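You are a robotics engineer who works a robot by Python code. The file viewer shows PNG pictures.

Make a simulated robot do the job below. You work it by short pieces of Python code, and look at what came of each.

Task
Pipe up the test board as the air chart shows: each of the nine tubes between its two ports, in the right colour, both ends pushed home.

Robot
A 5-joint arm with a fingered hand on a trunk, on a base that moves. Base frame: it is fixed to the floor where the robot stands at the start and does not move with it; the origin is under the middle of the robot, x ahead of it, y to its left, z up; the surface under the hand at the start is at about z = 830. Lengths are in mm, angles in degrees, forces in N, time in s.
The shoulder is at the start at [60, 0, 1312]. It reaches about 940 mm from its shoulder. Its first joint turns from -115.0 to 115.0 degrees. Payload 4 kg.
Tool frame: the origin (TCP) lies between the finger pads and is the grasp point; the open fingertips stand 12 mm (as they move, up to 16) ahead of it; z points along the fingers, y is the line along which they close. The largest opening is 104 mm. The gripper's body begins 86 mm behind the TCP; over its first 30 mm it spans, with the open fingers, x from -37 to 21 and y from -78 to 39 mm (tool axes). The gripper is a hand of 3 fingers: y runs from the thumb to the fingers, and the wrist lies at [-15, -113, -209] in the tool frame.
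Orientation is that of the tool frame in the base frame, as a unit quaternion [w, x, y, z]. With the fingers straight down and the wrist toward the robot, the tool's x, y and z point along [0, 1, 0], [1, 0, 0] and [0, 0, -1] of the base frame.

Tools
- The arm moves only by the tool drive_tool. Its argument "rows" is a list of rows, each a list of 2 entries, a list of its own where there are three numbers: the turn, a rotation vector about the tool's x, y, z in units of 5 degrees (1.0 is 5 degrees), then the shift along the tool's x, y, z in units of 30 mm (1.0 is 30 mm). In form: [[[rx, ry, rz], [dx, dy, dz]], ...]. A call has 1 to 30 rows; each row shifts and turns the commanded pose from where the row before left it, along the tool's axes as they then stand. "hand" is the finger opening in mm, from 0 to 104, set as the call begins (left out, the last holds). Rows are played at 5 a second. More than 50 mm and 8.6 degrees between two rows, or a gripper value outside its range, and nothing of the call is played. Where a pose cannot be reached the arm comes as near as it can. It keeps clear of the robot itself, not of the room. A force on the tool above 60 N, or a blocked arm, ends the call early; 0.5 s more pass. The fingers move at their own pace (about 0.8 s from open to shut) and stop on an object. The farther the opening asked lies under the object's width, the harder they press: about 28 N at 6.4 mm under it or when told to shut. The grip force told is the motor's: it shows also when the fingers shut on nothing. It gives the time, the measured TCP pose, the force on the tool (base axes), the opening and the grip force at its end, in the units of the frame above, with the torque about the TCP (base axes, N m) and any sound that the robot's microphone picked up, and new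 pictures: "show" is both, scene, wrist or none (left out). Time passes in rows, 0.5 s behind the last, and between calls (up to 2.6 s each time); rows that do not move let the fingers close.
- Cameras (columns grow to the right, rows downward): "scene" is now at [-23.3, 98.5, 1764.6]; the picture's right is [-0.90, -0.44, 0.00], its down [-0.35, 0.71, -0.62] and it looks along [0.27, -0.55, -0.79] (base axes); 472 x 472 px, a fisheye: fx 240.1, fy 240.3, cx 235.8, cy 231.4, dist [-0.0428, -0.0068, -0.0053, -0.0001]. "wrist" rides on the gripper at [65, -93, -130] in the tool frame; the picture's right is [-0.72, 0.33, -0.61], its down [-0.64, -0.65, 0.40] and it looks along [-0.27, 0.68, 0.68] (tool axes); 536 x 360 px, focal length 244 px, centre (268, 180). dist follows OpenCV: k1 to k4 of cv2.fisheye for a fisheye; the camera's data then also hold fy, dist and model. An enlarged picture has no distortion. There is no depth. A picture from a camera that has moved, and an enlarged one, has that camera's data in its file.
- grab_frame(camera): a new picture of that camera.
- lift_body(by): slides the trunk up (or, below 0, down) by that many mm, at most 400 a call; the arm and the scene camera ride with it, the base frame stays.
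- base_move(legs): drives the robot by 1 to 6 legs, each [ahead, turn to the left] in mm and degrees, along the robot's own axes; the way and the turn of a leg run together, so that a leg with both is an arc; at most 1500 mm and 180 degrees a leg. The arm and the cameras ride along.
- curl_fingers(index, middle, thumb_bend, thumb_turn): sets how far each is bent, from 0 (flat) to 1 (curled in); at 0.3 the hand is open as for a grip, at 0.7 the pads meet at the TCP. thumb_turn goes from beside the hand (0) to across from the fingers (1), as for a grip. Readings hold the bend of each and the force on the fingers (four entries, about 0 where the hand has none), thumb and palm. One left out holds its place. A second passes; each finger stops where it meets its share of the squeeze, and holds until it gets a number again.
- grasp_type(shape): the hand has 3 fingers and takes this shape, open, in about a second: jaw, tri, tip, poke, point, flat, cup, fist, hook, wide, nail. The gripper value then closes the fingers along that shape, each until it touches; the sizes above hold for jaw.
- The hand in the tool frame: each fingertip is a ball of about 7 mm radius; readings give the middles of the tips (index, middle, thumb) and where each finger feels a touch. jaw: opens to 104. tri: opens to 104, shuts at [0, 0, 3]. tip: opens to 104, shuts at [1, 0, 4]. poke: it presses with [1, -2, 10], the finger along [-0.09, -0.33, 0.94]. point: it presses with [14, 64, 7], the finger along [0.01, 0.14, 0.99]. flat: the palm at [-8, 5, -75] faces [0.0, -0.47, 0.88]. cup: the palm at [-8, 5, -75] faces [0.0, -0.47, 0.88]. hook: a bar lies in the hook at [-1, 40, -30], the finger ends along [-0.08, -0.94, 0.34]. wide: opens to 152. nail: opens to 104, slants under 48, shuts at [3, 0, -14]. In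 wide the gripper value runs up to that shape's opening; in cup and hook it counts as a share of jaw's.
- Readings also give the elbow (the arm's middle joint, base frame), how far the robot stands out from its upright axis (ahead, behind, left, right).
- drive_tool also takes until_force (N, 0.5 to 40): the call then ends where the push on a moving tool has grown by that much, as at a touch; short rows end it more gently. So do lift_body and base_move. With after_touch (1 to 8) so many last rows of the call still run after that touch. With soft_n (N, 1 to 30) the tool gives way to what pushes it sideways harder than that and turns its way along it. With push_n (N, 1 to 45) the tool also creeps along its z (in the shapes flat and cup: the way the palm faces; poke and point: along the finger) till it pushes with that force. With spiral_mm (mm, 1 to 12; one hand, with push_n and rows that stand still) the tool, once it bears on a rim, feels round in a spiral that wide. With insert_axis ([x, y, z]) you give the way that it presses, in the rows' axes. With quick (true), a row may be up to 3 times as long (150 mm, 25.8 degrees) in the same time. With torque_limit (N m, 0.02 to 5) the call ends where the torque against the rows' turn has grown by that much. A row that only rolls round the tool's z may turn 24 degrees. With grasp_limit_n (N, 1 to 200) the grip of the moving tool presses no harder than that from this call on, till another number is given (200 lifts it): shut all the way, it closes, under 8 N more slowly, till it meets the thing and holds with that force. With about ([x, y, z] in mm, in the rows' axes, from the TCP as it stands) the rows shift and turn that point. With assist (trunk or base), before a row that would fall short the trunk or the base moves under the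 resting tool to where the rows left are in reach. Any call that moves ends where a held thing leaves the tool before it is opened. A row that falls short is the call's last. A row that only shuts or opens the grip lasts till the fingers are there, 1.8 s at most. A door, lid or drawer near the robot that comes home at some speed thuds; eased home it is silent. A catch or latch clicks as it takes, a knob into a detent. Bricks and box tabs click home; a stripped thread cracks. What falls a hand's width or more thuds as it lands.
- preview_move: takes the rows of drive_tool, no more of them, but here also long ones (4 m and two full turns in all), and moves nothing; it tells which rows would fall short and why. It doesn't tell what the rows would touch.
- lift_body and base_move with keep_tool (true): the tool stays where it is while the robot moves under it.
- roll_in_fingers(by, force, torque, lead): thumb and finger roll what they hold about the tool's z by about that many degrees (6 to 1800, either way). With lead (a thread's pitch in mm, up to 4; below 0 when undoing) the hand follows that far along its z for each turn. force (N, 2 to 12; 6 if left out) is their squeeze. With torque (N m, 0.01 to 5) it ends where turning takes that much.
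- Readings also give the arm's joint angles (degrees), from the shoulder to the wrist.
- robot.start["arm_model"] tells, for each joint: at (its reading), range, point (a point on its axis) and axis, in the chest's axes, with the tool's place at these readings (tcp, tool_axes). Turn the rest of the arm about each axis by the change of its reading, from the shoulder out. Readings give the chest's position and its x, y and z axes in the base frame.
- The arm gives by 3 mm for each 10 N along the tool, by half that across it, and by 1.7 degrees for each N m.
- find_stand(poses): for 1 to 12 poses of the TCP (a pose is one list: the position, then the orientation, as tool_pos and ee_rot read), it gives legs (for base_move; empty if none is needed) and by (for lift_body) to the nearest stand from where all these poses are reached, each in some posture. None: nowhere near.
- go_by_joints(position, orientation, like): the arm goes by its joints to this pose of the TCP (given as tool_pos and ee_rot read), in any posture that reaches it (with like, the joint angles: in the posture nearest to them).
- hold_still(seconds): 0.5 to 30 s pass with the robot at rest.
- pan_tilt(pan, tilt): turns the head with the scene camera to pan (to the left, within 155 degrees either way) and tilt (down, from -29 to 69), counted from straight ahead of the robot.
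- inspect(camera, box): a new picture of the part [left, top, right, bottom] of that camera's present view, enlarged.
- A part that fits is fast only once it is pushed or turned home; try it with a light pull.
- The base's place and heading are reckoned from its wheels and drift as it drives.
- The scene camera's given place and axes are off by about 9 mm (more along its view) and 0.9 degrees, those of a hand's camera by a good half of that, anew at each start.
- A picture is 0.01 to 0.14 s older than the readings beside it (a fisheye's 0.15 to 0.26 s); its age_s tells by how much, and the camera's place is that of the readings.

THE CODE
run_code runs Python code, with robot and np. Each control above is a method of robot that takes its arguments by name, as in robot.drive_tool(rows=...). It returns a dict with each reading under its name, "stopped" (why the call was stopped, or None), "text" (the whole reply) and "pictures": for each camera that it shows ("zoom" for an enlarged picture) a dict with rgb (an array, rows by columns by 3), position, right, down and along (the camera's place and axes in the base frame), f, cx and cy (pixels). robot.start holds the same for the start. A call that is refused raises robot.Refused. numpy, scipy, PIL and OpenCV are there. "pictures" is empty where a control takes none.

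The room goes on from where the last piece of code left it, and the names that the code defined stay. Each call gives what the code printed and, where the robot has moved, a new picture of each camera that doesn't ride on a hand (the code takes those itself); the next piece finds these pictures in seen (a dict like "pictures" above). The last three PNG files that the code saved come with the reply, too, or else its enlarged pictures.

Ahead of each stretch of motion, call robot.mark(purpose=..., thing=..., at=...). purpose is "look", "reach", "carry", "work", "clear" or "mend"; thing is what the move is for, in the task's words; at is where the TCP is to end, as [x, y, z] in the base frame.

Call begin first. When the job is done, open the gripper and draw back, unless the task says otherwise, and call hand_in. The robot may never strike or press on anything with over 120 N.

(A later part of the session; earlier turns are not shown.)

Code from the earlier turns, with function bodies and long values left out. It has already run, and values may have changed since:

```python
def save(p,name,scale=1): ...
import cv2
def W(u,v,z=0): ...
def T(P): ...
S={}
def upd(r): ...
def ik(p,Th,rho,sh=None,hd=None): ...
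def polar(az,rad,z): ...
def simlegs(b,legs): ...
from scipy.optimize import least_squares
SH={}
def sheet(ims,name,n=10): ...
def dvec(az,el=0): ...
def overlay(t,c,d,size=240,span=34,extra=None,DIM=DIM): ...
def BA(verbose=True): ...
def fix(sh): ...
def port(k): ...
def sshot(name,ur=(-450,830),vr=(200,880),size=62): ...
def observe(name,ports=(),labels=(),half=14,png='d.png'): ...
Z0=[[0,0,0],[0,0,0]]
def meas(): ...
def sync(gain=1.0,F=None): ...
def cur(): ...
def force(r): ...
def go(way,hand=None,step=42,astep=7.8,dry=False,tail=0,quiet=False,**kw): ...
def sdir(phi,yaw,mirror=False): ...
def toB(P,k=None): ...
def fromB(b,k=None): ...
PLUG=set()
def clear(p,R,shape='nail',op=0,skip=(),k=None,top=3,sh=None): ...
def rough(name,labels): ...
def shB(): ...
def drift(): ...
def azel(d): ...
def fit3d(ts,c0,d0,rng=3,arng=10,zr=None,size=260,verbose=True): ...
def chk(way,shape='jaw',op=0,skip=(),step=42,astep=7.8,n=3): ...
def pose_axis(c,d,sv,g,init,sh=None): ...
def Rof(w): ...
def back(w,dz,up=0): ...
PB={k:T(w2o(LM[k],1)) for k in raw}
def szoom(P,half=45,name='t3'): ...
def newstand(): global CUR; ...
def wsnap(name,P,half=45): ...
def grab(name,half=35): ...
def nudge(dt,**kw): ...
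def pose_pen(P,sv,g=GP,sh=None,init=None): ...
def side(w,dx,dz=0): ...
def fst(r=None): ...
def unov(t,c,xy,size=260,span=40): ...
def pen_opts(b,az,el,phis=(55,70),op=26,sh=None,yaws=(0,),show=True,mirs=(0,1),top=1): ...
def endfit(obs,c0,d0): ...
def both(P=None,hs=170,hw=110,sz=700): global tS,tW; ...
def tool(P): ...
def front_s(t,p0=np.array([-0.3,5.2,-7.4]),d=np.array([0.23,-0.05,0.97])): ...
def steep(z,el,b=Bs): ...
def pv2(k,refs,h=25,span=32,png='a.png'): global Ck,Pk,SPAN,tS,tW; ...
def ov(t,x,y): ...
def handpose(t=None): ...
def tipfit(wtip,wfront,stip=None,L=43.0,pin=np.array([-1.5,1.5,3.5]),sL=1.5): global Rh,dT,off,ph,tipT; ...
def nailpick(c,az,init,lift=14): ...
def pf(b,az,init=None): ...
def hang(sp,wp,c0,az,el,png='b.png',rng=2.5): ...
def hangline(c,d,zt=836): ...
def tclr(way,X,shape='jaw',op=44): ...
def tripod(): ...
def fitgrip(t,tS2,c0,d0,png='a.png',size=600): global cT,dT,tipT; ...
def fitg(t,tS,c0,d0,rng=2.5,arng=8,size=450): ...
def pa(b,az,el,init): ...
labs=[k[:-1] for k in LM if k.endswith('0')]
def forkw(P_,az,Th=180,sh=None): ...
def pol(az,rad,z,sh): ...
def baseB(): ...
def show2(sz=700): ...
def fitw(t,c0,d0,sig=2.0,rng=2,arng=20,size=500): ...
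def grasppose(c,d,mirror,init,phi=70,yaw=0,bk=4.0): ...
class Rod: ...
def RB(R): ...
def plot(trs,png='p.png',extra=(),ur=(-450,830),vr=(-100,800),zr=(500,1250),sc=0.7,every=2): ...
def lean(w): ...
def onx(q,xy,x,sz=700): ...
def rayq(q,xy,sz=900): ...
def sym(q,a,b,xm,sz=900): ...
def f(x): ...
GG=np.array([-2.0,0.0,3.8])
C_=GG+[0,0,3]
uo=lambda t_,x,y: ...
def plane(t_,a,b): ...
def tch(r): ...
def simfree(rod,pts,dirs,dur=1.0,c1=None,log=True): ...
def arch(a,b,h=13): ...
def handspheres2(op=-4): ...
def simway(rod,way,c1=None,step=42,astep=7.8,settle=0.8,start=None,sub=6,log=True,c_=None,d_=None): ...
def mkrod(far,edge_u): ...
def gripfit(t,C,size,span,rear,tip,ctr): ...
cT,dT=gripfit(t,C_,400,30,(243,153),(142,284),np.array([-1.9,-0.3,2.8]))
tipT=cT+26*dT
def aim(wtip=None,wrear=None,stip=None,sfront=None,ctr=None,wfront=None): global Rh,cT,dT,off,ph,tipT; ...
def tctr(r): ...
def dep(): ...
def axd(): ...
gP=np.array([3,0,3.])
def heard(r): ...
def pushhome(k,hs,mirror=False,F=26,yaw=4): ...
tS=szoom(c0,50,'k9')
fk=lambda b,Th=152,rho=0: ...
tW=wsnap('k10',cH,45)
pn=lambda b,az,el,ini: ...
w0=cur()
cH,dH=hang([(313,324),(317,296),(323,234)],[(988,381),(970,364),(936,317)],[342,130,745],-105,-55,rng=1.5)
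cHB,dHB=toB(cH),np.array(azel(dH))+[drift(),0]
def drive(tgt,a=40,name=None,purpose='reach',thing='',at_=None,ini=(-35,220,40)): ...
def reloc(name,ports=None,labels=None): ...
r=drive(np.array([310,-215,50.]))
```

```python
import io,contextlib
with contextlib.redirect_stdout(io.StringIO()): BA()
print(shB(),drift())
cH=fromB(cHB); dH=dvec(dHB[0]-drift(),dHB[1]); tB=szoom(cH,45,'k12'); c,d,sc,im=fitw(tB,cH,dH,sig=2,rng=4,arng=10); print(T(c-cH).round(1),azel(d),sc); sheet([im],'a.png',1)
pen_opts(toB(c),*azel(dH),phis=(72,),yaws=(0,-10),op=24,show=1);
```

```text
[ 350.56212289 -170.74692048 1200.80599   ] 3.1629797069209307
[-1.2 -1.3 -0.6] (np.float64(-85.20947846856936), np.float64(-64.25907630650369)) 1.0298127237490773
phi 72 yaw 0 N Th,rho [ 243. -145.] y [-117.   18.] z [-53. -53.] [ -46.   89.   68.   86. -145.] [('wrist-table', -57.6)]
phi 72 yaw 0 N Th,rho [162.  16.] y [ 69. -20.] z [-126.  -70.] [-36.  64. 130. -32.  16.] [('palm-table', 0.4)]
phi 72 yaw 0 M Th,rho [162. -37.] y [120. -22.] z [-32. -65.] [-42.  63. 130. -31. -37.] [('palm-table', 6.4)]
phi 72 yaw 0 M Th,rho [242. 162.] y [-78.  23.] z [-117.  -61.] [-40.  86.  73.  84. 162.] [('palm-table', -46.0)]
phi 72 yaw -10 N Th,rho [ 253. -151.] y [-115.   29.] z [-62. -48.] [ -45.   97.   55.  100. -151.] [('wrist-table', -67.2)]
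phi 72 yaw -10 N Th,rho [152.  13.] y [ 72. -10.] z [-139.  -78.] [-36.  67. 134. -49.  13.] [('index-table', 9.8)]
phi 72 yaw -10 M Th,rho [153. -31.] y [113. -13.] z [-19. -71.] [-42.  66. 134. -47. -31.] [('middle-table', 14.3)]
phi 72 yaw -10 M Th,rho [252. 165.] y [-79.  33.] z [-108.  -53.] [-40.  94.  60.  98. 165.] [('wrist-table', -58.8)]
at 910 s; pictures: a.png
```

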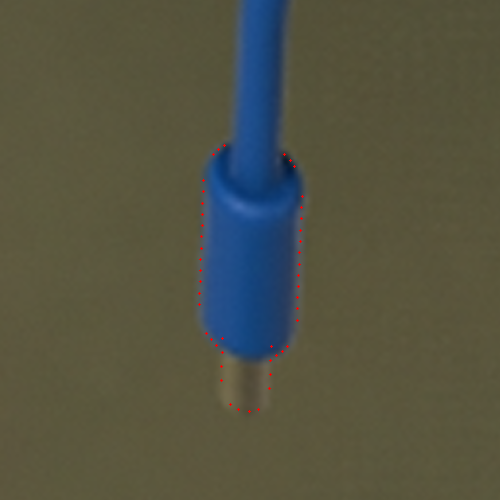

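```python
cH=c; dH=dvec(-84,-65); YAW=-12
wG=grasppose(cH,dH,False,(150,13),phi=72,yaw=YAW,bk=1); print(np.round(wG[1:]),clear(wG[0],Rof(wG),'jaw',34))
XH=hangline(cH,dH)
way=[(fromB([520,120,850]),158,14),(side(wG,70)[0]+W(0,-5,25),wG[1]+2,wG[2]),side(wG,42)]
chk(way,'jaw',34); tclr(way,XH,op=34)
r=go(way,hand=34,step=42)
def refine(c0,d0,png='a.png',rng=2.5):
    global tW,tS
    tW=wsnap('k10',c0,45); tS=szoom(c0,45,'k12')
    c,d,sc,im=fitw(tW,c0,d0,sig=1.0,rng=rng,arng=5,size=400); c_,d_,sc_,im_=fitw(tS,c0,d0,sig=1.0,rng=rng,arng=5,size=400)
    print('wrist',T(c-c0).round(1),np.round(azel(d)),'%.2f'%sc,'scene',T(c_-c0).round(1),np.round(azel(d_)),'%.2f'%sc_); sheet([im,im_],png,2); return c,d
c,d=refine(cH,dH)
```

```text
[153.  15.] [('index-table', 7.4), ('palm-board', 56.5), ('palm-pusher', 127.0)]
9 rows; least [(23.1, 'index-table', 8), (31.1, 'index-table', 7), (40.7, 'index-table', 6)] IK bad [] q end [-28.  69. 135. -51.  15.]
tube clearance [(33.7, 'thumb', 22), (40.0, 'thumb', 21), (52.3, 'index', 20)] of 23
t 912.1 uvz [411.8 114.4 725.6] Th 152.9 rho 14.9 off 0.15 F [-0.3 -0.8 -0.6] gap 33.0 grip 0.2 sh [ 353. -184. 1201.] hd 46.3 q [-28.2  68.5 135.  -50.7  15. ] None
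  err [ 0.7  0.2 -0.6] 0.20 deg ff [0.1 0.1 0.  0.  0.  0. ] 
wrist [-0.9 -1.  -1. ] [-85. -66.] 1.05 scene [-0.3  0.2 -0.1] [-86. -64.] 1.03
at 912 s; pictures: scene, a.png
```

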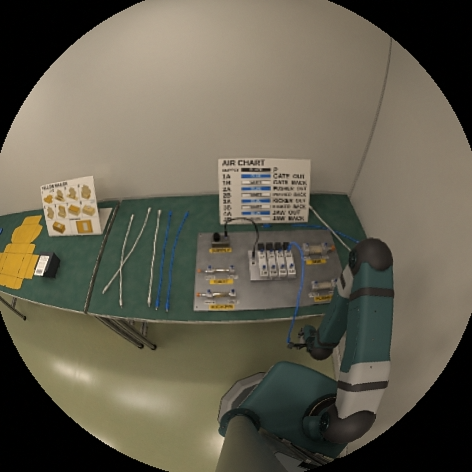

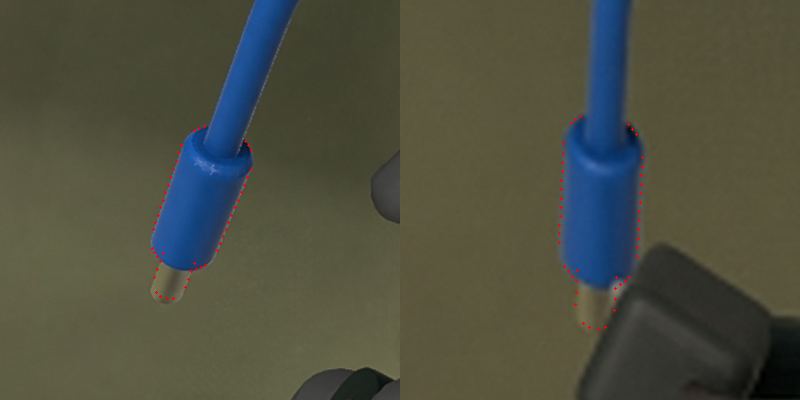

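```python
def grip3(c,d,yaw,mirror=False,phi=72,bk=1):
    global wG,tG
    wG=grasppose(c,d,mirror,cur()[1:],phi=phi,yaw=yaw,bk=bk)
    r=go([wG],step=18,hand=26,quiet=True)
    r=upd(robot.curl_fingers(index=0.70,middle=0.70,thumb_bend=0.63)); fst(r)
    r=upd(robot.curl_fingers(thumb_bend=0.705)); fst(r); a=grab('g2',32)
    r=upd(robot.hold_still(seconds=1.5)); fst(r); tG=grab('g3',32)
    sheet([overlay(x,C_,None,600,30) for x in (a,tG)],'a.png',2); return r
cH,dH=c,d; r=grip3(cH,dH,YAW)
```

```text
t 914.4 bend [0.69, 0.7, 0.63, 1.0] tips [[5.8, 7.9, 4.2], [-11.0, 7.0, 3.5], [0.0, -16.8, 3.5]] ff [0.0, 0.0, 0.0, 0.0] gap 10.5 grip 0.0 ('', None)
t 915.5 bend [0.69, 0.7, 0.7, 1.0] tips [[5.8, 7.9, 4.2], [-11.0, 7.0, 3.5], [1.1, -8.6, 3.1]] ff [0.0, 0.1, 0.1, 0.1] gap 1.2 grip 0.0 ('', None)
t 917.9 bend [0.69, 0.7, 0.7, 1.0] tips [[5.8, 7.9, 4.2], [-11.0, 7.0, 3.5], [1.1, -8.6, 3.1]] ff [0.0, 0.0, 0.0, 0.0] gap 1.2 grip 0.1 ('', None)
at 918 s; pictures: scene, a.png
```

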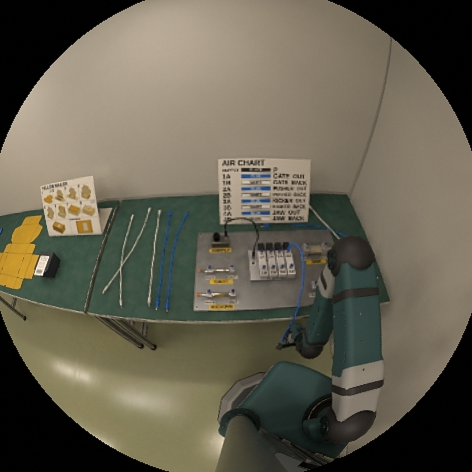

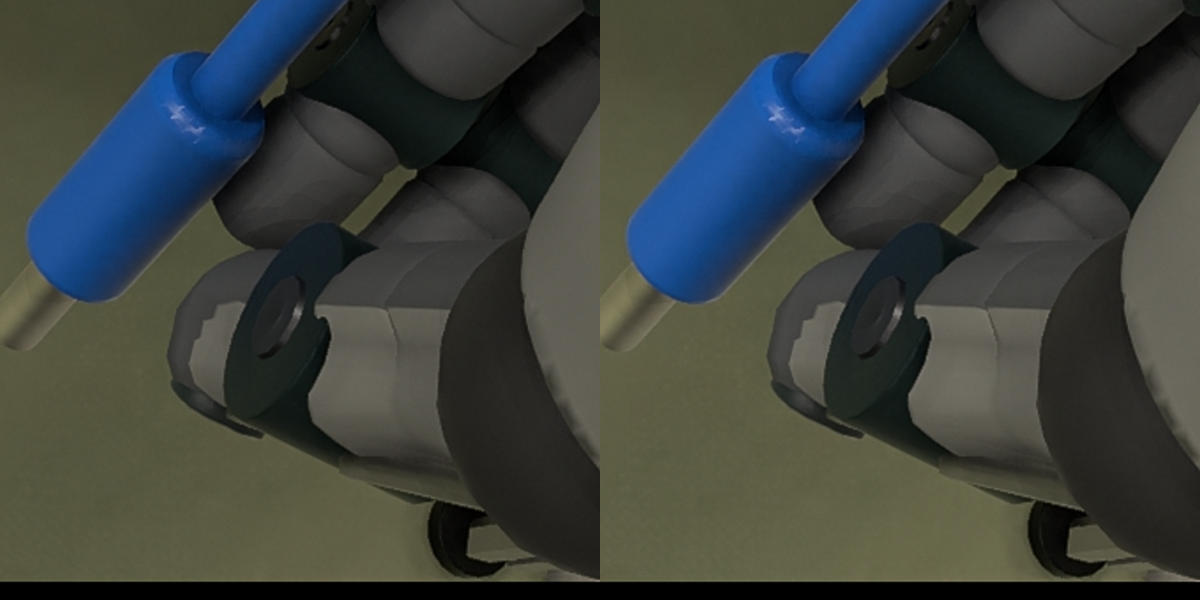

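```python
w=robot.grab_frame(camera='wrist')['pictures']['wrist']; t1=szoom(cH+[0,20,60],110,'k11')
sheet([cv2.resize(np.asarray(t1['rgb']),(720,720),interpolation=cv2.INTER_CUBIC),cv2.resize(np.asarray(w['rgb'])[:,130:490],(720,720),interpolation=cv2.INTER_CUBIC)],'b.png',2)
print(np.round([tool(x) for x in XH[:20:2]]))
```

```text
[[-11.  -5.  27.]
 [ -3.   1.   3.]
 [  0.   3.  -9.]
 [  4.   6. -21.]
 [  7.   7. -33.]
 [ 10.   9. -45.]
 [ 14.  11. -57.]
 [ 17.  13. -68.]
 [ 20.  16. -78.]
 [ 23.  19. -87.]]
at 918 s; pictures: b.png
```

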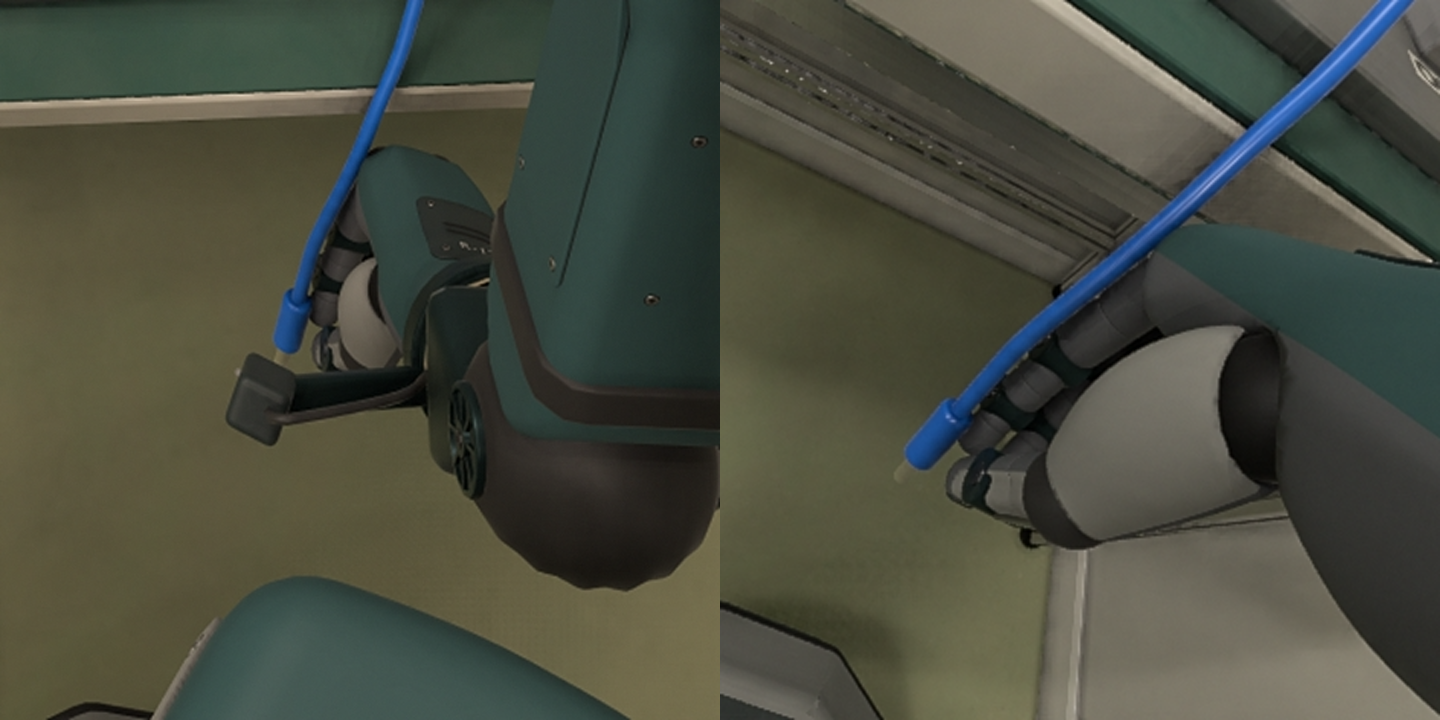

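```python
c0=S['p']+S['R']@[18,2,2]; tS=szoom(c0,45,'k12'); tW=wsnap('k10',c0,45); c,d,ims=fit3d([tS,tW],c0,dH,rng=6,arng=12,size=400); sheet(ims,'a.png',2)
print(tool(c).round(1),(meas()[1].T@d).round(2))
Kn=meas()[0]+meas()[1]@[22,24,-79]
for phi,yaw in ((62,-10),(58,-10),(54,-10)):
    w=grasppose(c,d,False,cur()[1:],phi=phi,yaw=yaw,bk=1); print(phi,np.round(w[1:]),'knuckle moves',((w[0]+Rof(w)@[22,24,-79]-Kn)@Rof(w)).round(),clear(w[0],Rof(w),'jaw',26,top=1))
```

```text
B [333.  149.2 722.5] az,el [-108.9  -62.9] scores [np.float64(1.0), np.float64(1.2)]
[17.8  2.5 10.4] [-0.14 -0.3   0.95]
62 [153.  42.] knuckle moves [-9. 11.  1.] [('index-table', 13.4)]
58 [151.  46.] knuckle moves [-15.  11.  -2.] [('index-table', 17.3)]
54 [149.  50.] knuckle moves [-20.  10.  -4.] [('index-table', 20.7)]
at 918 s; pictures: a.png
```

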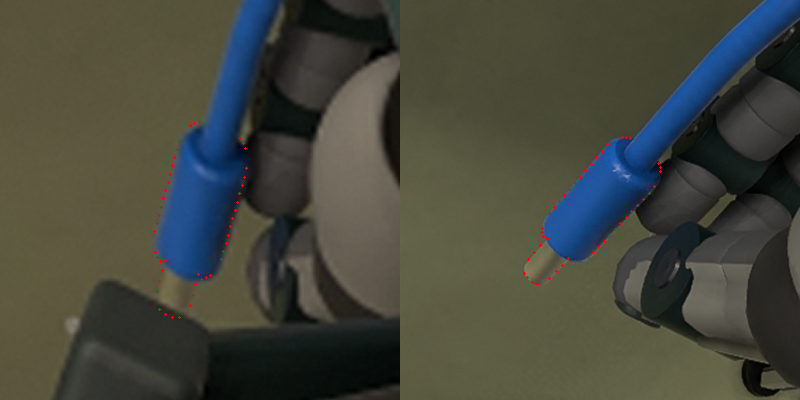

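```python
cH,dH=c,d; robot.mark(purpose='mend',thing='blue tube, free end',at=[float(x) for x in cH])
r=upd(robot.drive_tool(rows=[Z0],hand=32))
wG=grasppose(cH,dH,False,cur()[1:],phi=67,yaw=-14,bk=1); print(np.round(wG[1:]),clear(wG[0],Rof(wG),'jaw',32,top=1))
r=go([wG],step=10,astep=5)
def inhand(c0,d0,png='a.png',rng=3):
    global tW,tS
    tW=wsnap('k10',c0,36); tS=szoom(c0,36,'k12'); c,d,sc,im=fitw(tW,c0,d0,sig=1.5,rng=rng,arng=5,size=500); c_,d_,sc_,im_=fitw(tS,c0,d0,sig=1.5,rng=rng,arng=5,size=500); R=meas()[1]
    print('wrist',tool(c).round(1),(R.T@d).round(2),'%.2f'%sc,'scene',tool(c_).round(1),(R.T@d_).round(2),'%.2f'%sc_); sheet([im,im_],png,2); return c,d
c,d=inhand(cH,dH)
```

```text
[151.  35.] [('index-table', 9.0)]
t 920.3 uvz [351.5 138.5 728.1] Th 151.0 rho 35.1 off 0.03 F [-0.1 -0.3  0.1] gap 29.9 grip 0.1 sh [ 353. -184. 1201.] hd 46.3 q [-38.1  69.7 134.  -52.7  35. ] None
  err [-1.4 -0.1  0.6] 0.37 deg ff [0.1 0.  0.  0.  0.  0. ] 
wrist [-4.   6.5  1.4] [-0.31 -0.51  0.81] 0.82 scene [-0.6  1.1  5.4] [-0.42 -0.29  0.86] 0.59
at 921 s; pictures: scene, a.png
```

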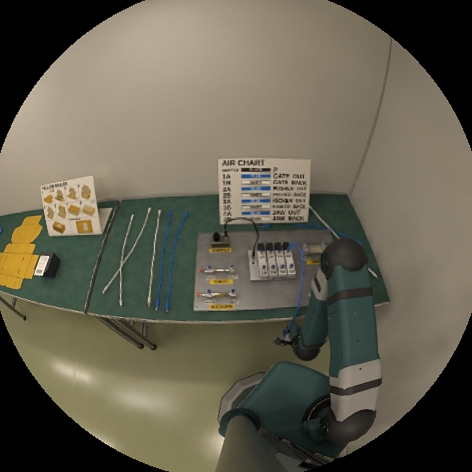

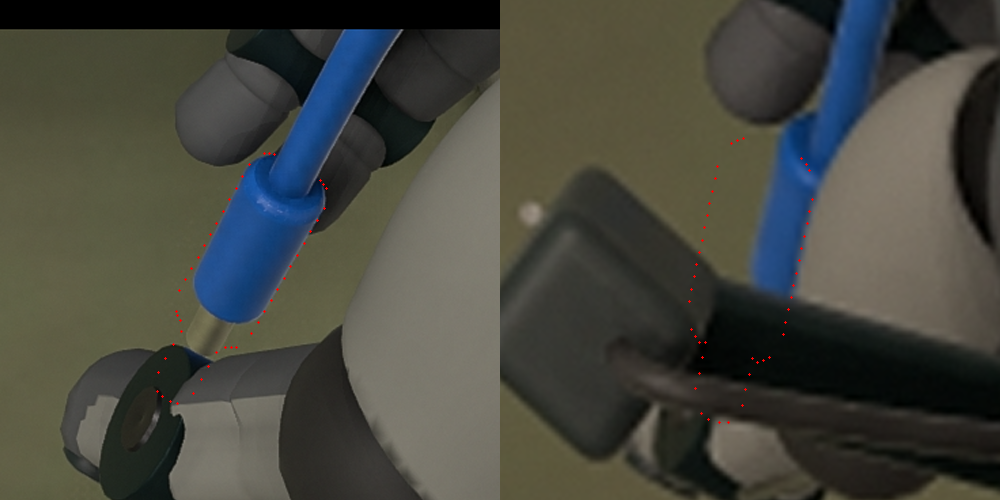

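```python
cS=c; obs=[(tW,unov(tW,c,(205,342),500,36),26,0.5),(tW,unov(tW,c,(289,182),500,36),-12.7,0.5)]
c1,d1=endfit(obs,cH,dH)
c2,d2,sc,im=fitw(tW,meas()[0]+meas()[1]@[-8,8,9],meas()[1]@[-0.35,-0.3,0.89],sig=8,rng=4,arng=10,size=500); print(tool(c2).round(1),(meas()[1].T@d2).round(2),sc,S['fingertips'])
sheet([im,overlay(tS,c2,d2,500,36)],'a.png',2)
```

```text
B [338.3 155.  725.6] az,el [-101.  -68.] tip [336.9 145.3 701.6] cost 0.0
[-7.4 12.9  7. ] [-0.4  -0.2   0.89] 1.243839722965739 [[  6.   23.4   3.5]
 [-10.1  23.3   4. ]
 [ -0.4 -24.4   2.7]]
at 921 s; pictures: a.png
```

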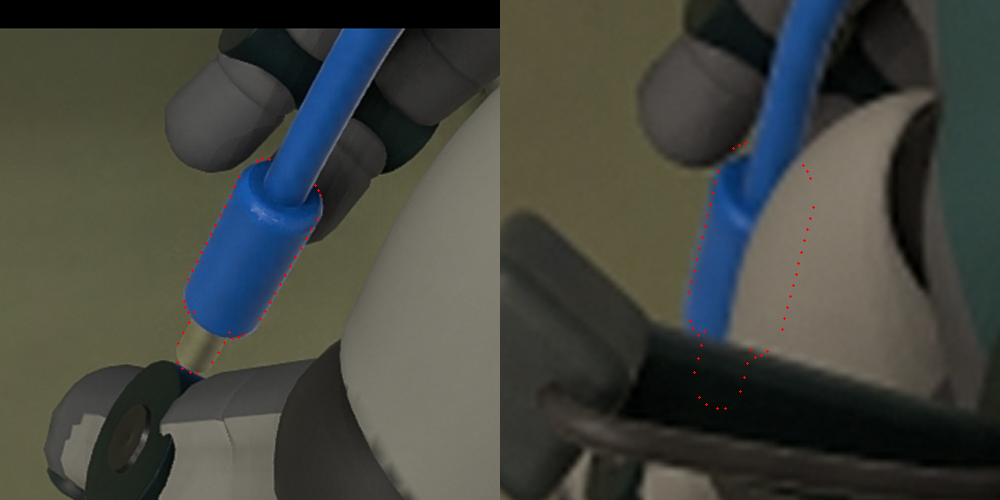

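```python
def close3():
    global tG
    r=upd(robot.curl_fingers(index=0.70,middle=0.70,thumb_bend=0.63)); fst(r)
    r=upd(robot.curl_fingers(thumb_bend=0.705)); fst(r); a=grab('g2',32)
    r=upd(robot.hold_still(seconds=1.5)); fst(r); tG=grab('g3',32)
    sheet([overlay(x,C_,None,600,30) for x in (a,tG)],'a.png',2); return r
r=nudge([-4.5,3,2],quiet=True); r=close3()
```

```text
t 922.2 bend [0.7, 0.7, 0.63, 1.0] tips [[6.5, 6.5, 3.5], [-11.2, 6.7, 4.0], [0.5, -18.5, 2.9]] ff [0.0, 0.0, 0.1, 0.0] gap 10.0 grip 0.1 ('', None)
t 923.1 bend [0.7, 0.7, 0.7, 1.0] tips [[6.5, 6.5, 3.5], [-11.2, 6.7, 4.0], [0.7, -9.1, 2.7]] ff [0.1, 0.0, 0.0, 0.0] gap 1.5 grip 0.1 ('', None)
t 924.6 bend [0.7, 0.7, 0.7, 1.0] tips [[6.5, 6.5, 3.5], [-11.2, 6.7, 4.0], [0.7, -9.1, 2.7]] ff [0.0, 0.0, 0.0, 0.0] gap 1.5 grip 0.0 ('', None)
at 925 s; pictures: scene, a.png
```

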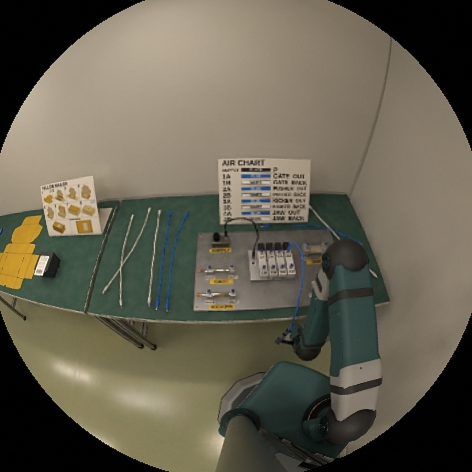

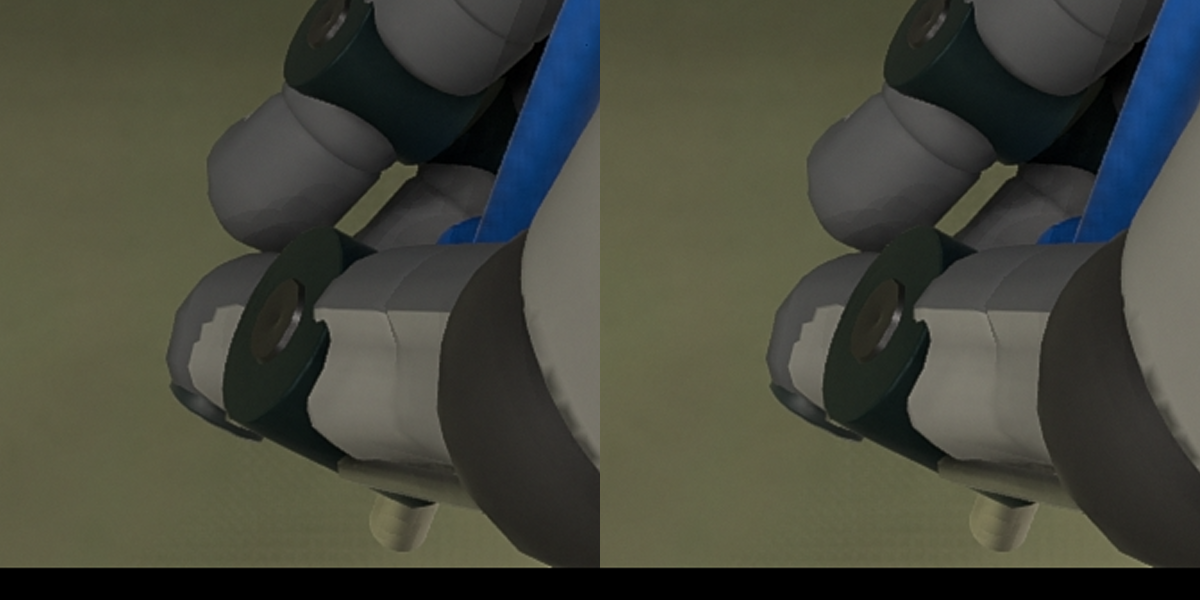

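```python
r=upd(robot.drive_tool(rows=[Z0]*2,hand=34))
c0=meas()[0]+meas()[1]@[-15,6,6]; tW=wsnap('k10',c0+[0,0,30],75); tS=szoom(c0+[0,10,45],80,'k12'); show2()
```

```text
at 926 s; pictures: scene, a.png
```

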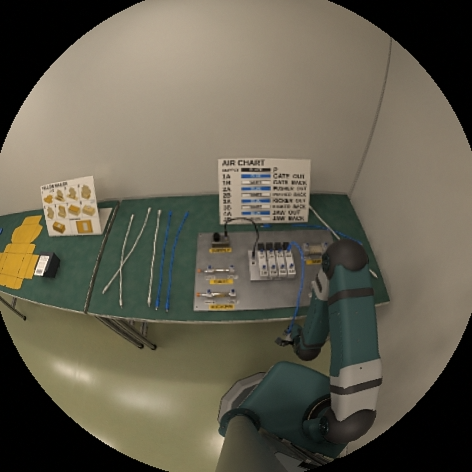

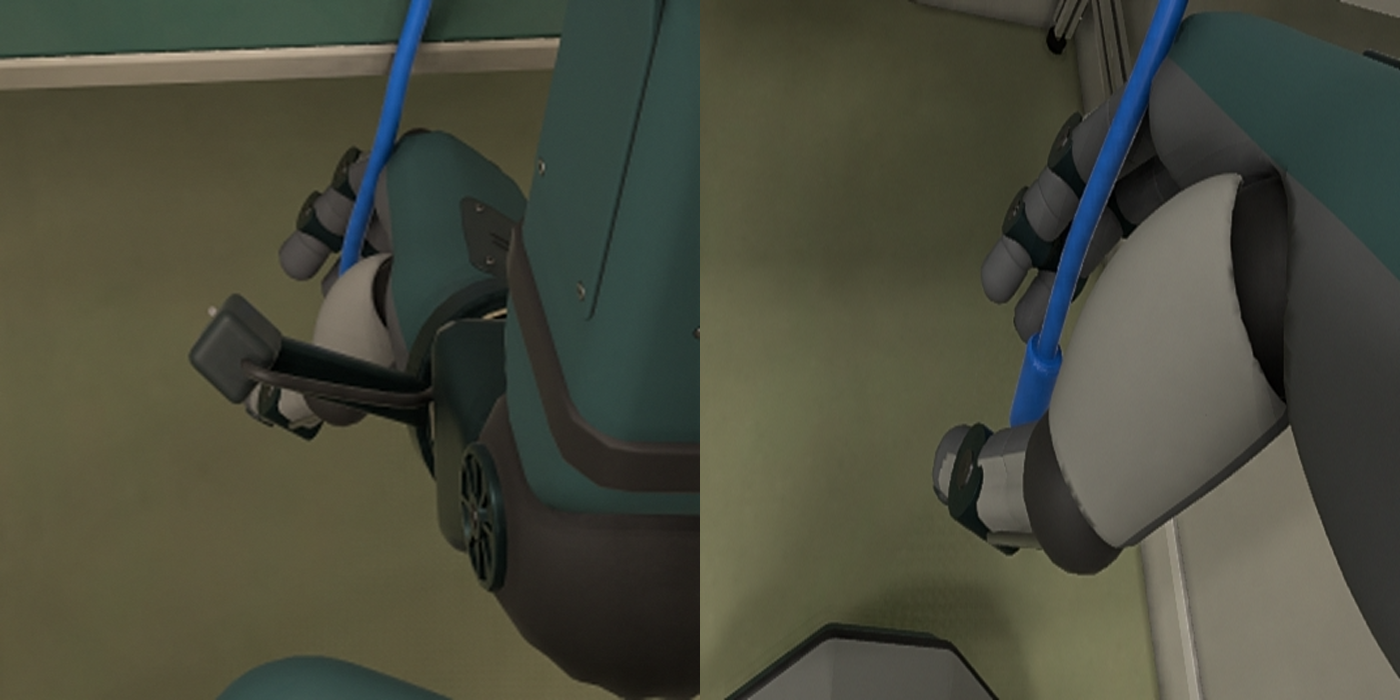

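```python
p,R=meas(); tW=wsnap('k10',p+R@[-14,5,6],36)
c2,d2,sc,im=fitw(tW,p+R@[-14,6,7],R@[-0.48,-0.25,0.84],sig=6,rng=5,arng=10,size=500); print(tool(c2).round(1),(R.T@d2).round(2),sc,toB(c2).round(1),np.round(azel(d2))); im0=im
wG=pose_axis(c2-1*d2,d2,sdir(64,-12,False),GG+[0,2,0],cur()[1:]); print(np.round(wG[1:]),((wG[0]-p)@R).round(1),clear(wG[0],Rof(wG),'jaw',30,top=1))
sheet([im],'a.png',1)
```

```text
[-16.6   7.7   3. ] [-0.5  -0.11  0.86] 1.0254171733918835 [351.9 147.9 715.6] [-86. -67.]
[148.  26.] [-14.1   5.4  -1.4] [('index-table', 13.2)]
at 926 s; pictures: a.png
```

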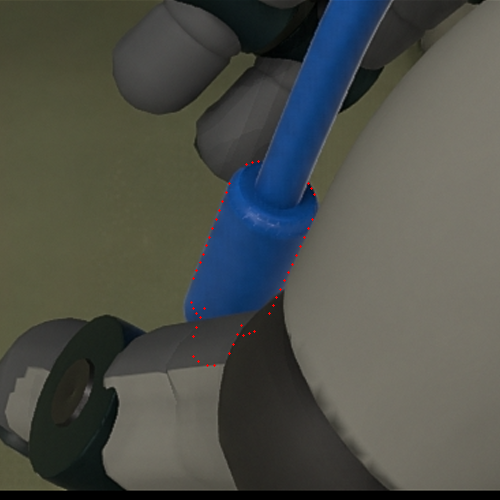

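```python
cH,dH=c2,d2
wG=pose_axis(cH-1*dH,dH,sdir(62,-10,False),GG+[0,1,0],cur()[1:]); print(np.round(wG[1:]),clear(wG[0],Rof(wG),'jaw',30,top=1))
r=go([wG],step=10,astep=5,hand=28)
def inhand(c0,d0,png='a.png',rng=4,sig=4):
    global tW
    tW=wsnap('k10',c0,36); c,d,sc,im=fitw(tW,c0,d0,sig=sig,rng=rng,arng=8,size=500); R=meas()[1]
    print('in hand',tool(c).round(1),(R.T@d).round(2),'%.2f'%sc); sheet([im],png,1); return c,d
c,d=inhand(cH,dH)
```

```text
[149.  29.] [('index-table', 13.0)]
t 926.7 uvz [370.1 135.1 720. ] Th 149.0 rho 29.4 off -0.07 F [0.4 0.  0.4] gap 28.7 grip 0.1 sh [ 353. -184. 1201.] hd 46.3 q [-35.   72.  133.3 -56.4  29.2] None
  err [-0.3  0.5 -0.9] 0.20 deg ff [0.1 0.  0.  0.1 0.1 0. ] 
in hand [-6.2  2.2 -0.8] [-0.49 -0.09  0.86] 1.02
at 927 s; pictures: scene, a.png
```

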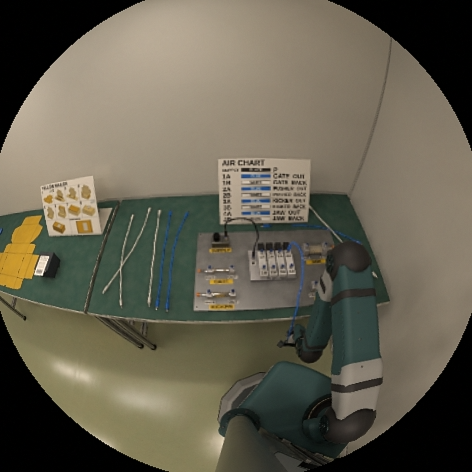

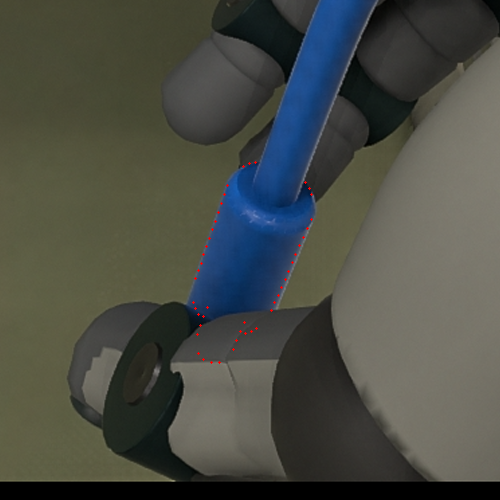

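```python
print(toB(c).round(1)); cH,dH=c,d
r=nudge(list(tool(c)-dT*0-np.array([-2.6,0.5,4.6])),quiet=True)
c,d=inhand(cH,dH); print(toB(c).round(1))
```

```text
[357.  147.7 718.7]
in hand [-2.2  0.   4.7] [-0.48  0.06  0.87] 1.09
[356.8 147.5 718.7]
at 927 s; pictures: scene, a.png
```

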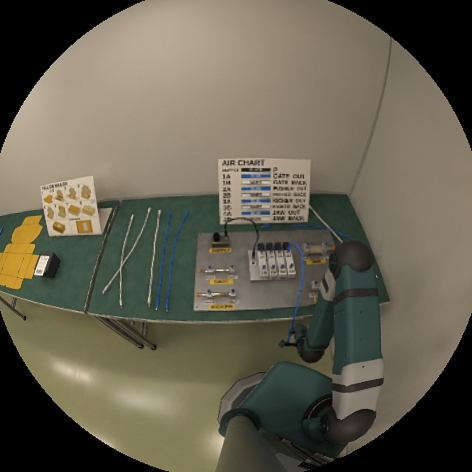

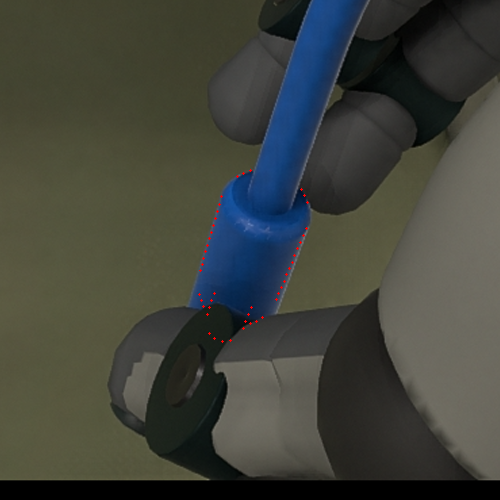

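```python
r=close3()
```

```text
t 928.4 bend [0.7, 0.7, 0.63, 1.0] tips [[6.3, 7.3, 3.3], [-11.6, 7.3, 3.8], [-0.6, -16.8, 2.5]] ff [0.0, 0.0, 0.0, 0.0] gap 9.7 grip 0.1 ('', None)
t 929.7 bend [0.71, 0.7, 0.68, 1.0] tips [[5.2, 4.4, 3.1], [-12.1, 5.4, 2.8], [1.0, -10.5, 3.1]] ff [0.1, 7.0, 7.0, 0.1] gap 1.5 grip 7.5 ([None, [-7.6, 3.1, 4.3], [-1.1, -6.0, 2.9]], None)
t 931.2 bend [0.69, 0.72, 0.66, 1.0] tips [[6.6, 8.0, 3.8], [-11.2, 0.7, 0.7], [-4.8, -8.8, 0.3]] ff [1.7, 0.0, 0.0, 0.0] gap 6.1 grip 0.8 ([[5.2, 5.9, 2.7], None, None], None)
at 931 s; pictures: scene, a.png
```

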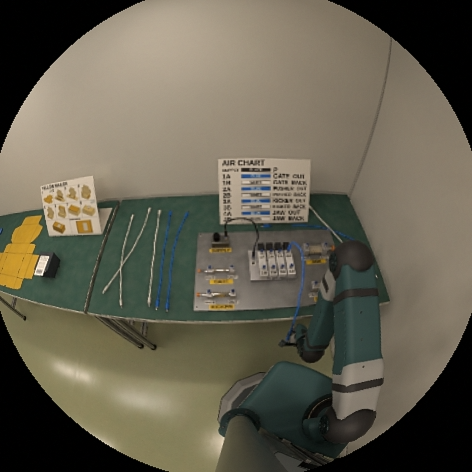

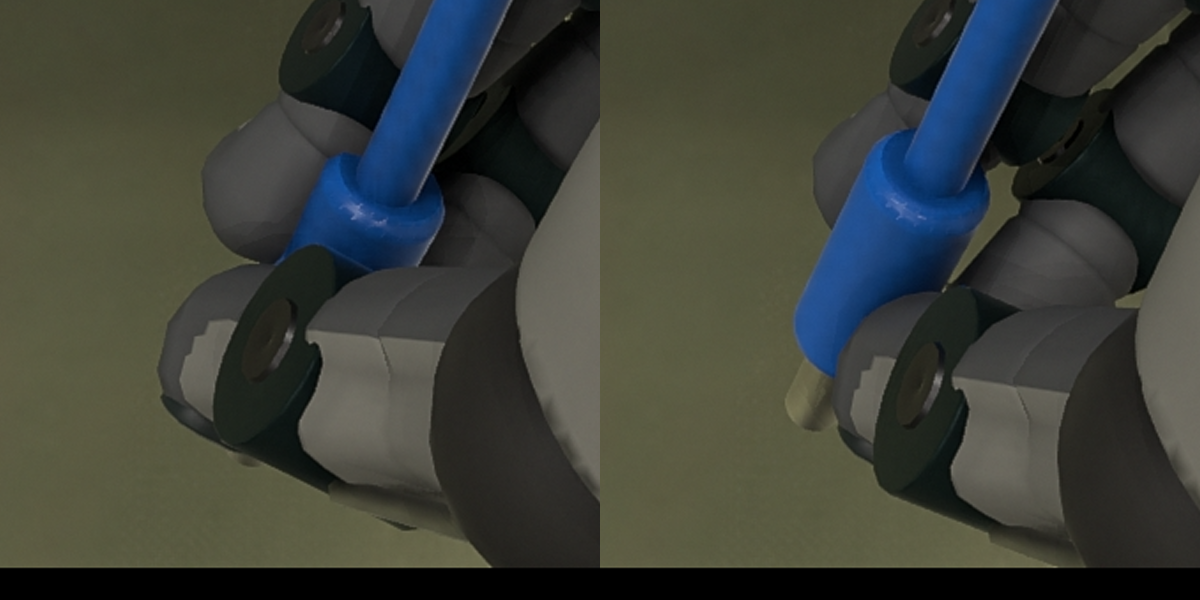

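```python
r=upd(robot.drive_tool(rows=[Z0]*2,hand=28,grasp_limit_n=4)); fst(r)
c,d=inhand(cH,dH,rng=5); print(toB(c).round(1))
```

```text
t 932.3 bend [0.6, 0.63, 0.58, 1.0] tips [[6.5, 19.5, 3.9], [-11.8, 17.7, 2.7], [-3.0, -21.1, 1.7]] ff [0.1, 0.1, 0.0, 0.1] gap 23.8 grip 0.2 ('', None)
in hand [-4.3  1.5  2.5] [-0.48  0.12  0.87] 1.09
[359.9 147.7 720. ]
at 933 s; pictures: scene, a.png
```

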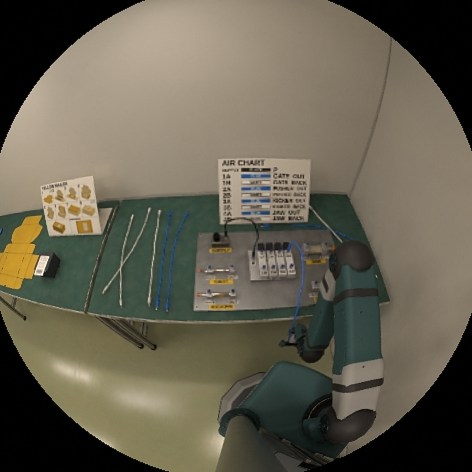

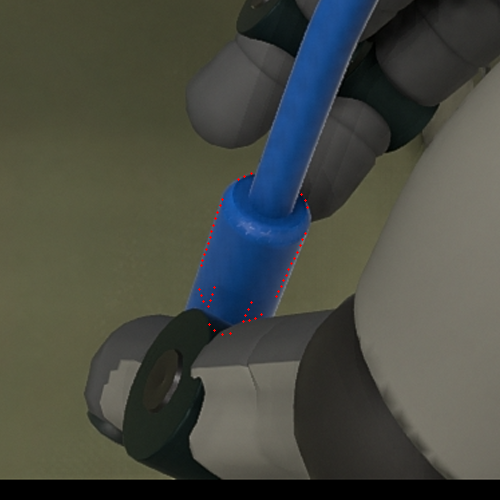

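```python
cH=c; dH=dvec(-86,-67)
wG=pose_axis(cH-1.5*dH,dH,sdir(65,-8,False),GG+[0.5,-0.5,0],cur()[1:]); print(np.round(wG[1:]),clear(wG[0],Rof(wG),'jaw',24,top=1))
r=go([wG],step=10,astep=5,quiet=True)
def close3(n=(0.70,0.70,0.705)):
    global tG
    r=upd(robot.curl_fingers(index=n[0],middle=n[1],thumb_bend=0.63)); fst(r)
    r=upd(robot.curl_fingers(thumb_bend=n[2])); fst(r); a=grab('g2',32)
    for i in range(2): r=upd(robot.hold_still(seconds=1.0)); fst(r)
    tG=grab('g3',32); sheet([overlay(x,C_,None,600,30) for x in (a,tG)],'a.png',2); return r
r=close3()
```

```text
[152.  26.] [('index-table', 9.7)]
t 934.8 bend [0.64, 0.64, 0.63, 1.0] tips [[7.6, 15.8, 4.4], [-12.0, 14.6, 3.3], [-0.1, -16.8, 3.1]] ff [0.0, 0.1, 0.0, 0.0] gap 18.7 grip 0.0 ('', None)
t 936.0 bend [0.68, 0.68, 0.66, 1.0] tips [[6.3, 10.0, 3.8], [-10.7, 9.3, 4.0], [0.7, -14.3, 3.4]] ff [0.1, 0.1, 0.1, 0.0] gap 10.2 grip 0.7 ('', None)
t 937.2 bend [0.7, 0.7, 0.68, 1.0] tips [[6.2, 6.5, 3.9], [-10.8, 7.9, 3.9], [-0.3, -13.8, 3.5]] ff [0.0, 0.9, 0.8, 0.1] gap 6.4 grip 1.1 ([None, [-8.0, 1.8, 4.6], [-0.6, -8.1, 3.3]], None)
t 938.2 bend [0.7, 0.7, 0.68, 1.0] tips [[6.2, 6.5, 3.9], [-10.8, 7.9, 3.9], [-0.3, -13.8, 3.5]] ff [0.1, 1.0, 0.9, 0.0] gap 6.4 grip 1.0 ([None, [-7.9, 2.5, 4.9], [-1.3, -8.3, 3.5]], None)
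at 938 s; pictures: scene, a.png
```

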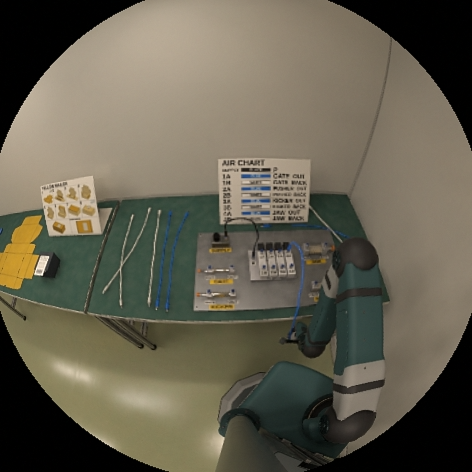

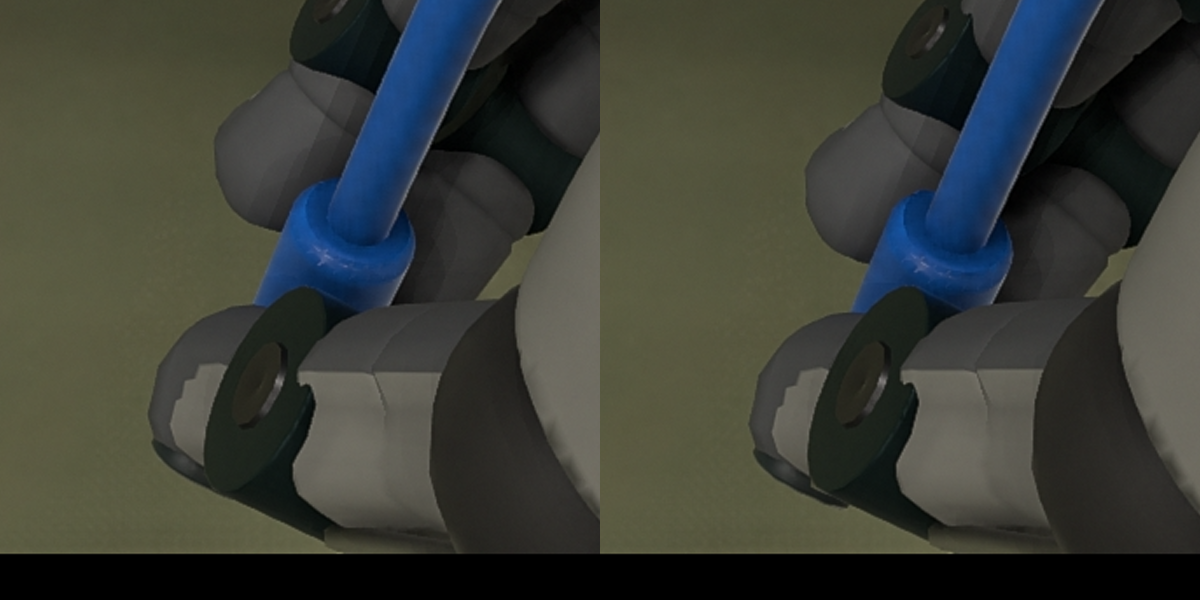

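```python
r=upd(robot.drive_tool(rows=[Z0],grasp_limit_n=6)); fst(r)
r=upd(robot.curl_fingers(index=0.708,thumb_bend=0.70)); fst(r); a=grab('g2',32)
for i in range(2): r=upd(robot.hold_still(seconds=1.0)); fst(r)
tG=grab('g3',32); sheet([overlay(x,C_,None,600,30) for x in (a,tG)],'a.png',2)
```

```text
t 938.4 bend [0.7, 0.7, 0.68, 1.0] tips [[6.2, 6.5, 3.9], [-10.8, 7.9, 3.9], [-0.3, -13.8, 3.5]] ff [0.0, 1.1, 0.8, 0.0] gap 6.2 grip 1.0 ([None, [-8.5, 2.2, 5.5], [-1.8, -8.4, 4.3]], None)
t 939.3 bend [0.69, 0.69, 0.7, 1.0] tips [[6.2, 6.5, 4.1], [-11.3, 8.3, 4.3], [-2.0, -11.9, 3.0]] ff [0.5, 2.4, 2.8, 0.0] gap 5.8 grip 2.8 ([[3.2, 4.9, -0.3], [-7.9, 4.1, 4.4], [-3.1, -6.1, 4.6]], None)
t 940.3 bend [0.69, 0.69, 0.7, 1.0] tips [[6.2, 6.5, 4.1], [-11.3, 8.3, 4.3], [-2.0, -11.9, 3.0]] ff [0.5, 2.5, 2.8, 0.0] gap 5.8 grip 2.3 ([[2.8, 5.0, 0.7], [-7.6, 3.3, 5.2], [-2.9, -6.5, 4.6]], None)
t 941.3 bend [0.69, 0.69, 0.7, 1.0] tips [[6.2, 6.5, 4.1], [-11.3, 8.3, 4.3], [-2.0, -11.9, 3.0]] ff [0.6, 2.5, 2.8, 0.1] gap 5.8 grip 3.0 ([[3.5, 5.2, 1.5], [-7.5, 4.0, 4.8], [-3.5, -5.7, 5.1]], None)
at 941 s; pictures: scene, a.png
```

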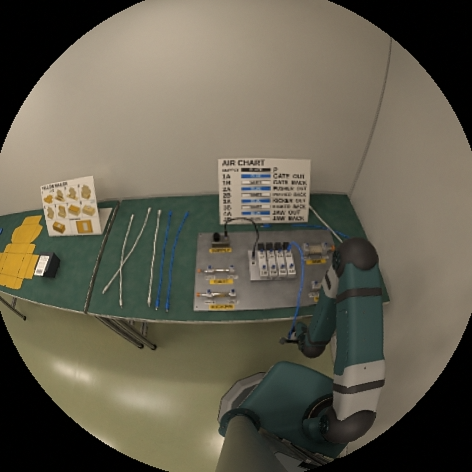

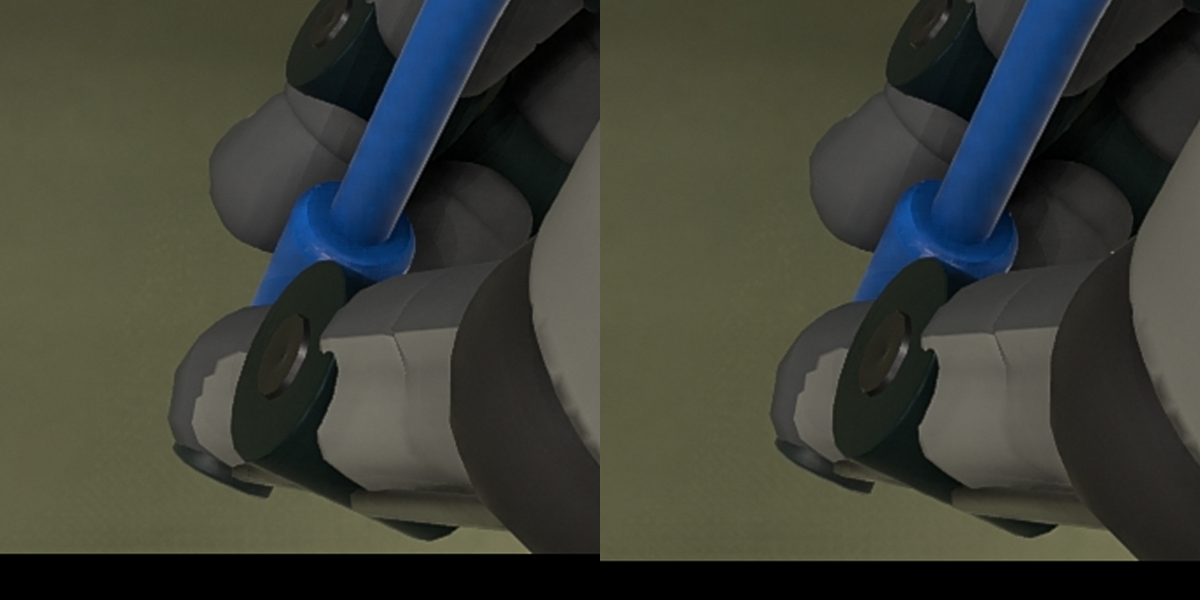

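```python
r=upd(robot.drive_tool(rows=[Z0],grasp_limit_n=10))
r=upd(robot.curl_fingers(index=0.71,middle=0.70,thumb_bend=0.705)); fst(r); a=grab('g2',32)
for i in range(2): r=upd(robot.hold_still(seconds=1.0)); fst(r)
tG=grab('g3',32); sheet([overlay(x,C_,None,600,30) for x in (a,tG)],'a.png',2)
```

```text
t 943.1 bend [0.69, 0.66, 0.7, 1.0] tips [[4.7, 8.9, 3.2], [-10.6, 12.2, 3.5], [-1.9, -8.5, 3.8]] ff [2.5, 2.0, 3.1, 0.0] gap 3.1 grip 3.3 ([[1.5, 6.4, 0.2], [-8.5, 8.1, 5.5], [-3.2, -2.4, 4.0]], None)
t 945.0 bend [0.69, 0.66, 0.7, 1.0] tips [[4.7, 8.9, 3.2], [-10.6, 12.2, 3.5], [-2.3, -7.9, 3.2]] ff [2.6, 2.2, 3.0, 0.0] gap 3.0 grip 3.7 ([[2.5, 7.1, 0.4], [-8.0, 8.1, 4.5], [-3.0, -2.8, 4.2]], None)
t 946.0 bend [0.69, 0.66, 0.7, 1.0] tips [[4.7, 8.9, 3.2], [-10.6, 12.2, 3.5], [-2.3, -7.9, 3.2]] ff [2.5, 2.1, 3.1, 0.1] gap 3.0 grip 4.4 ([[2.1, 7.3, 0.0], [-8.0, 8.0, 5.3], [-2.8, -1.3, 3.6]], None)
at 946 s; pictures: scene, a.png
```

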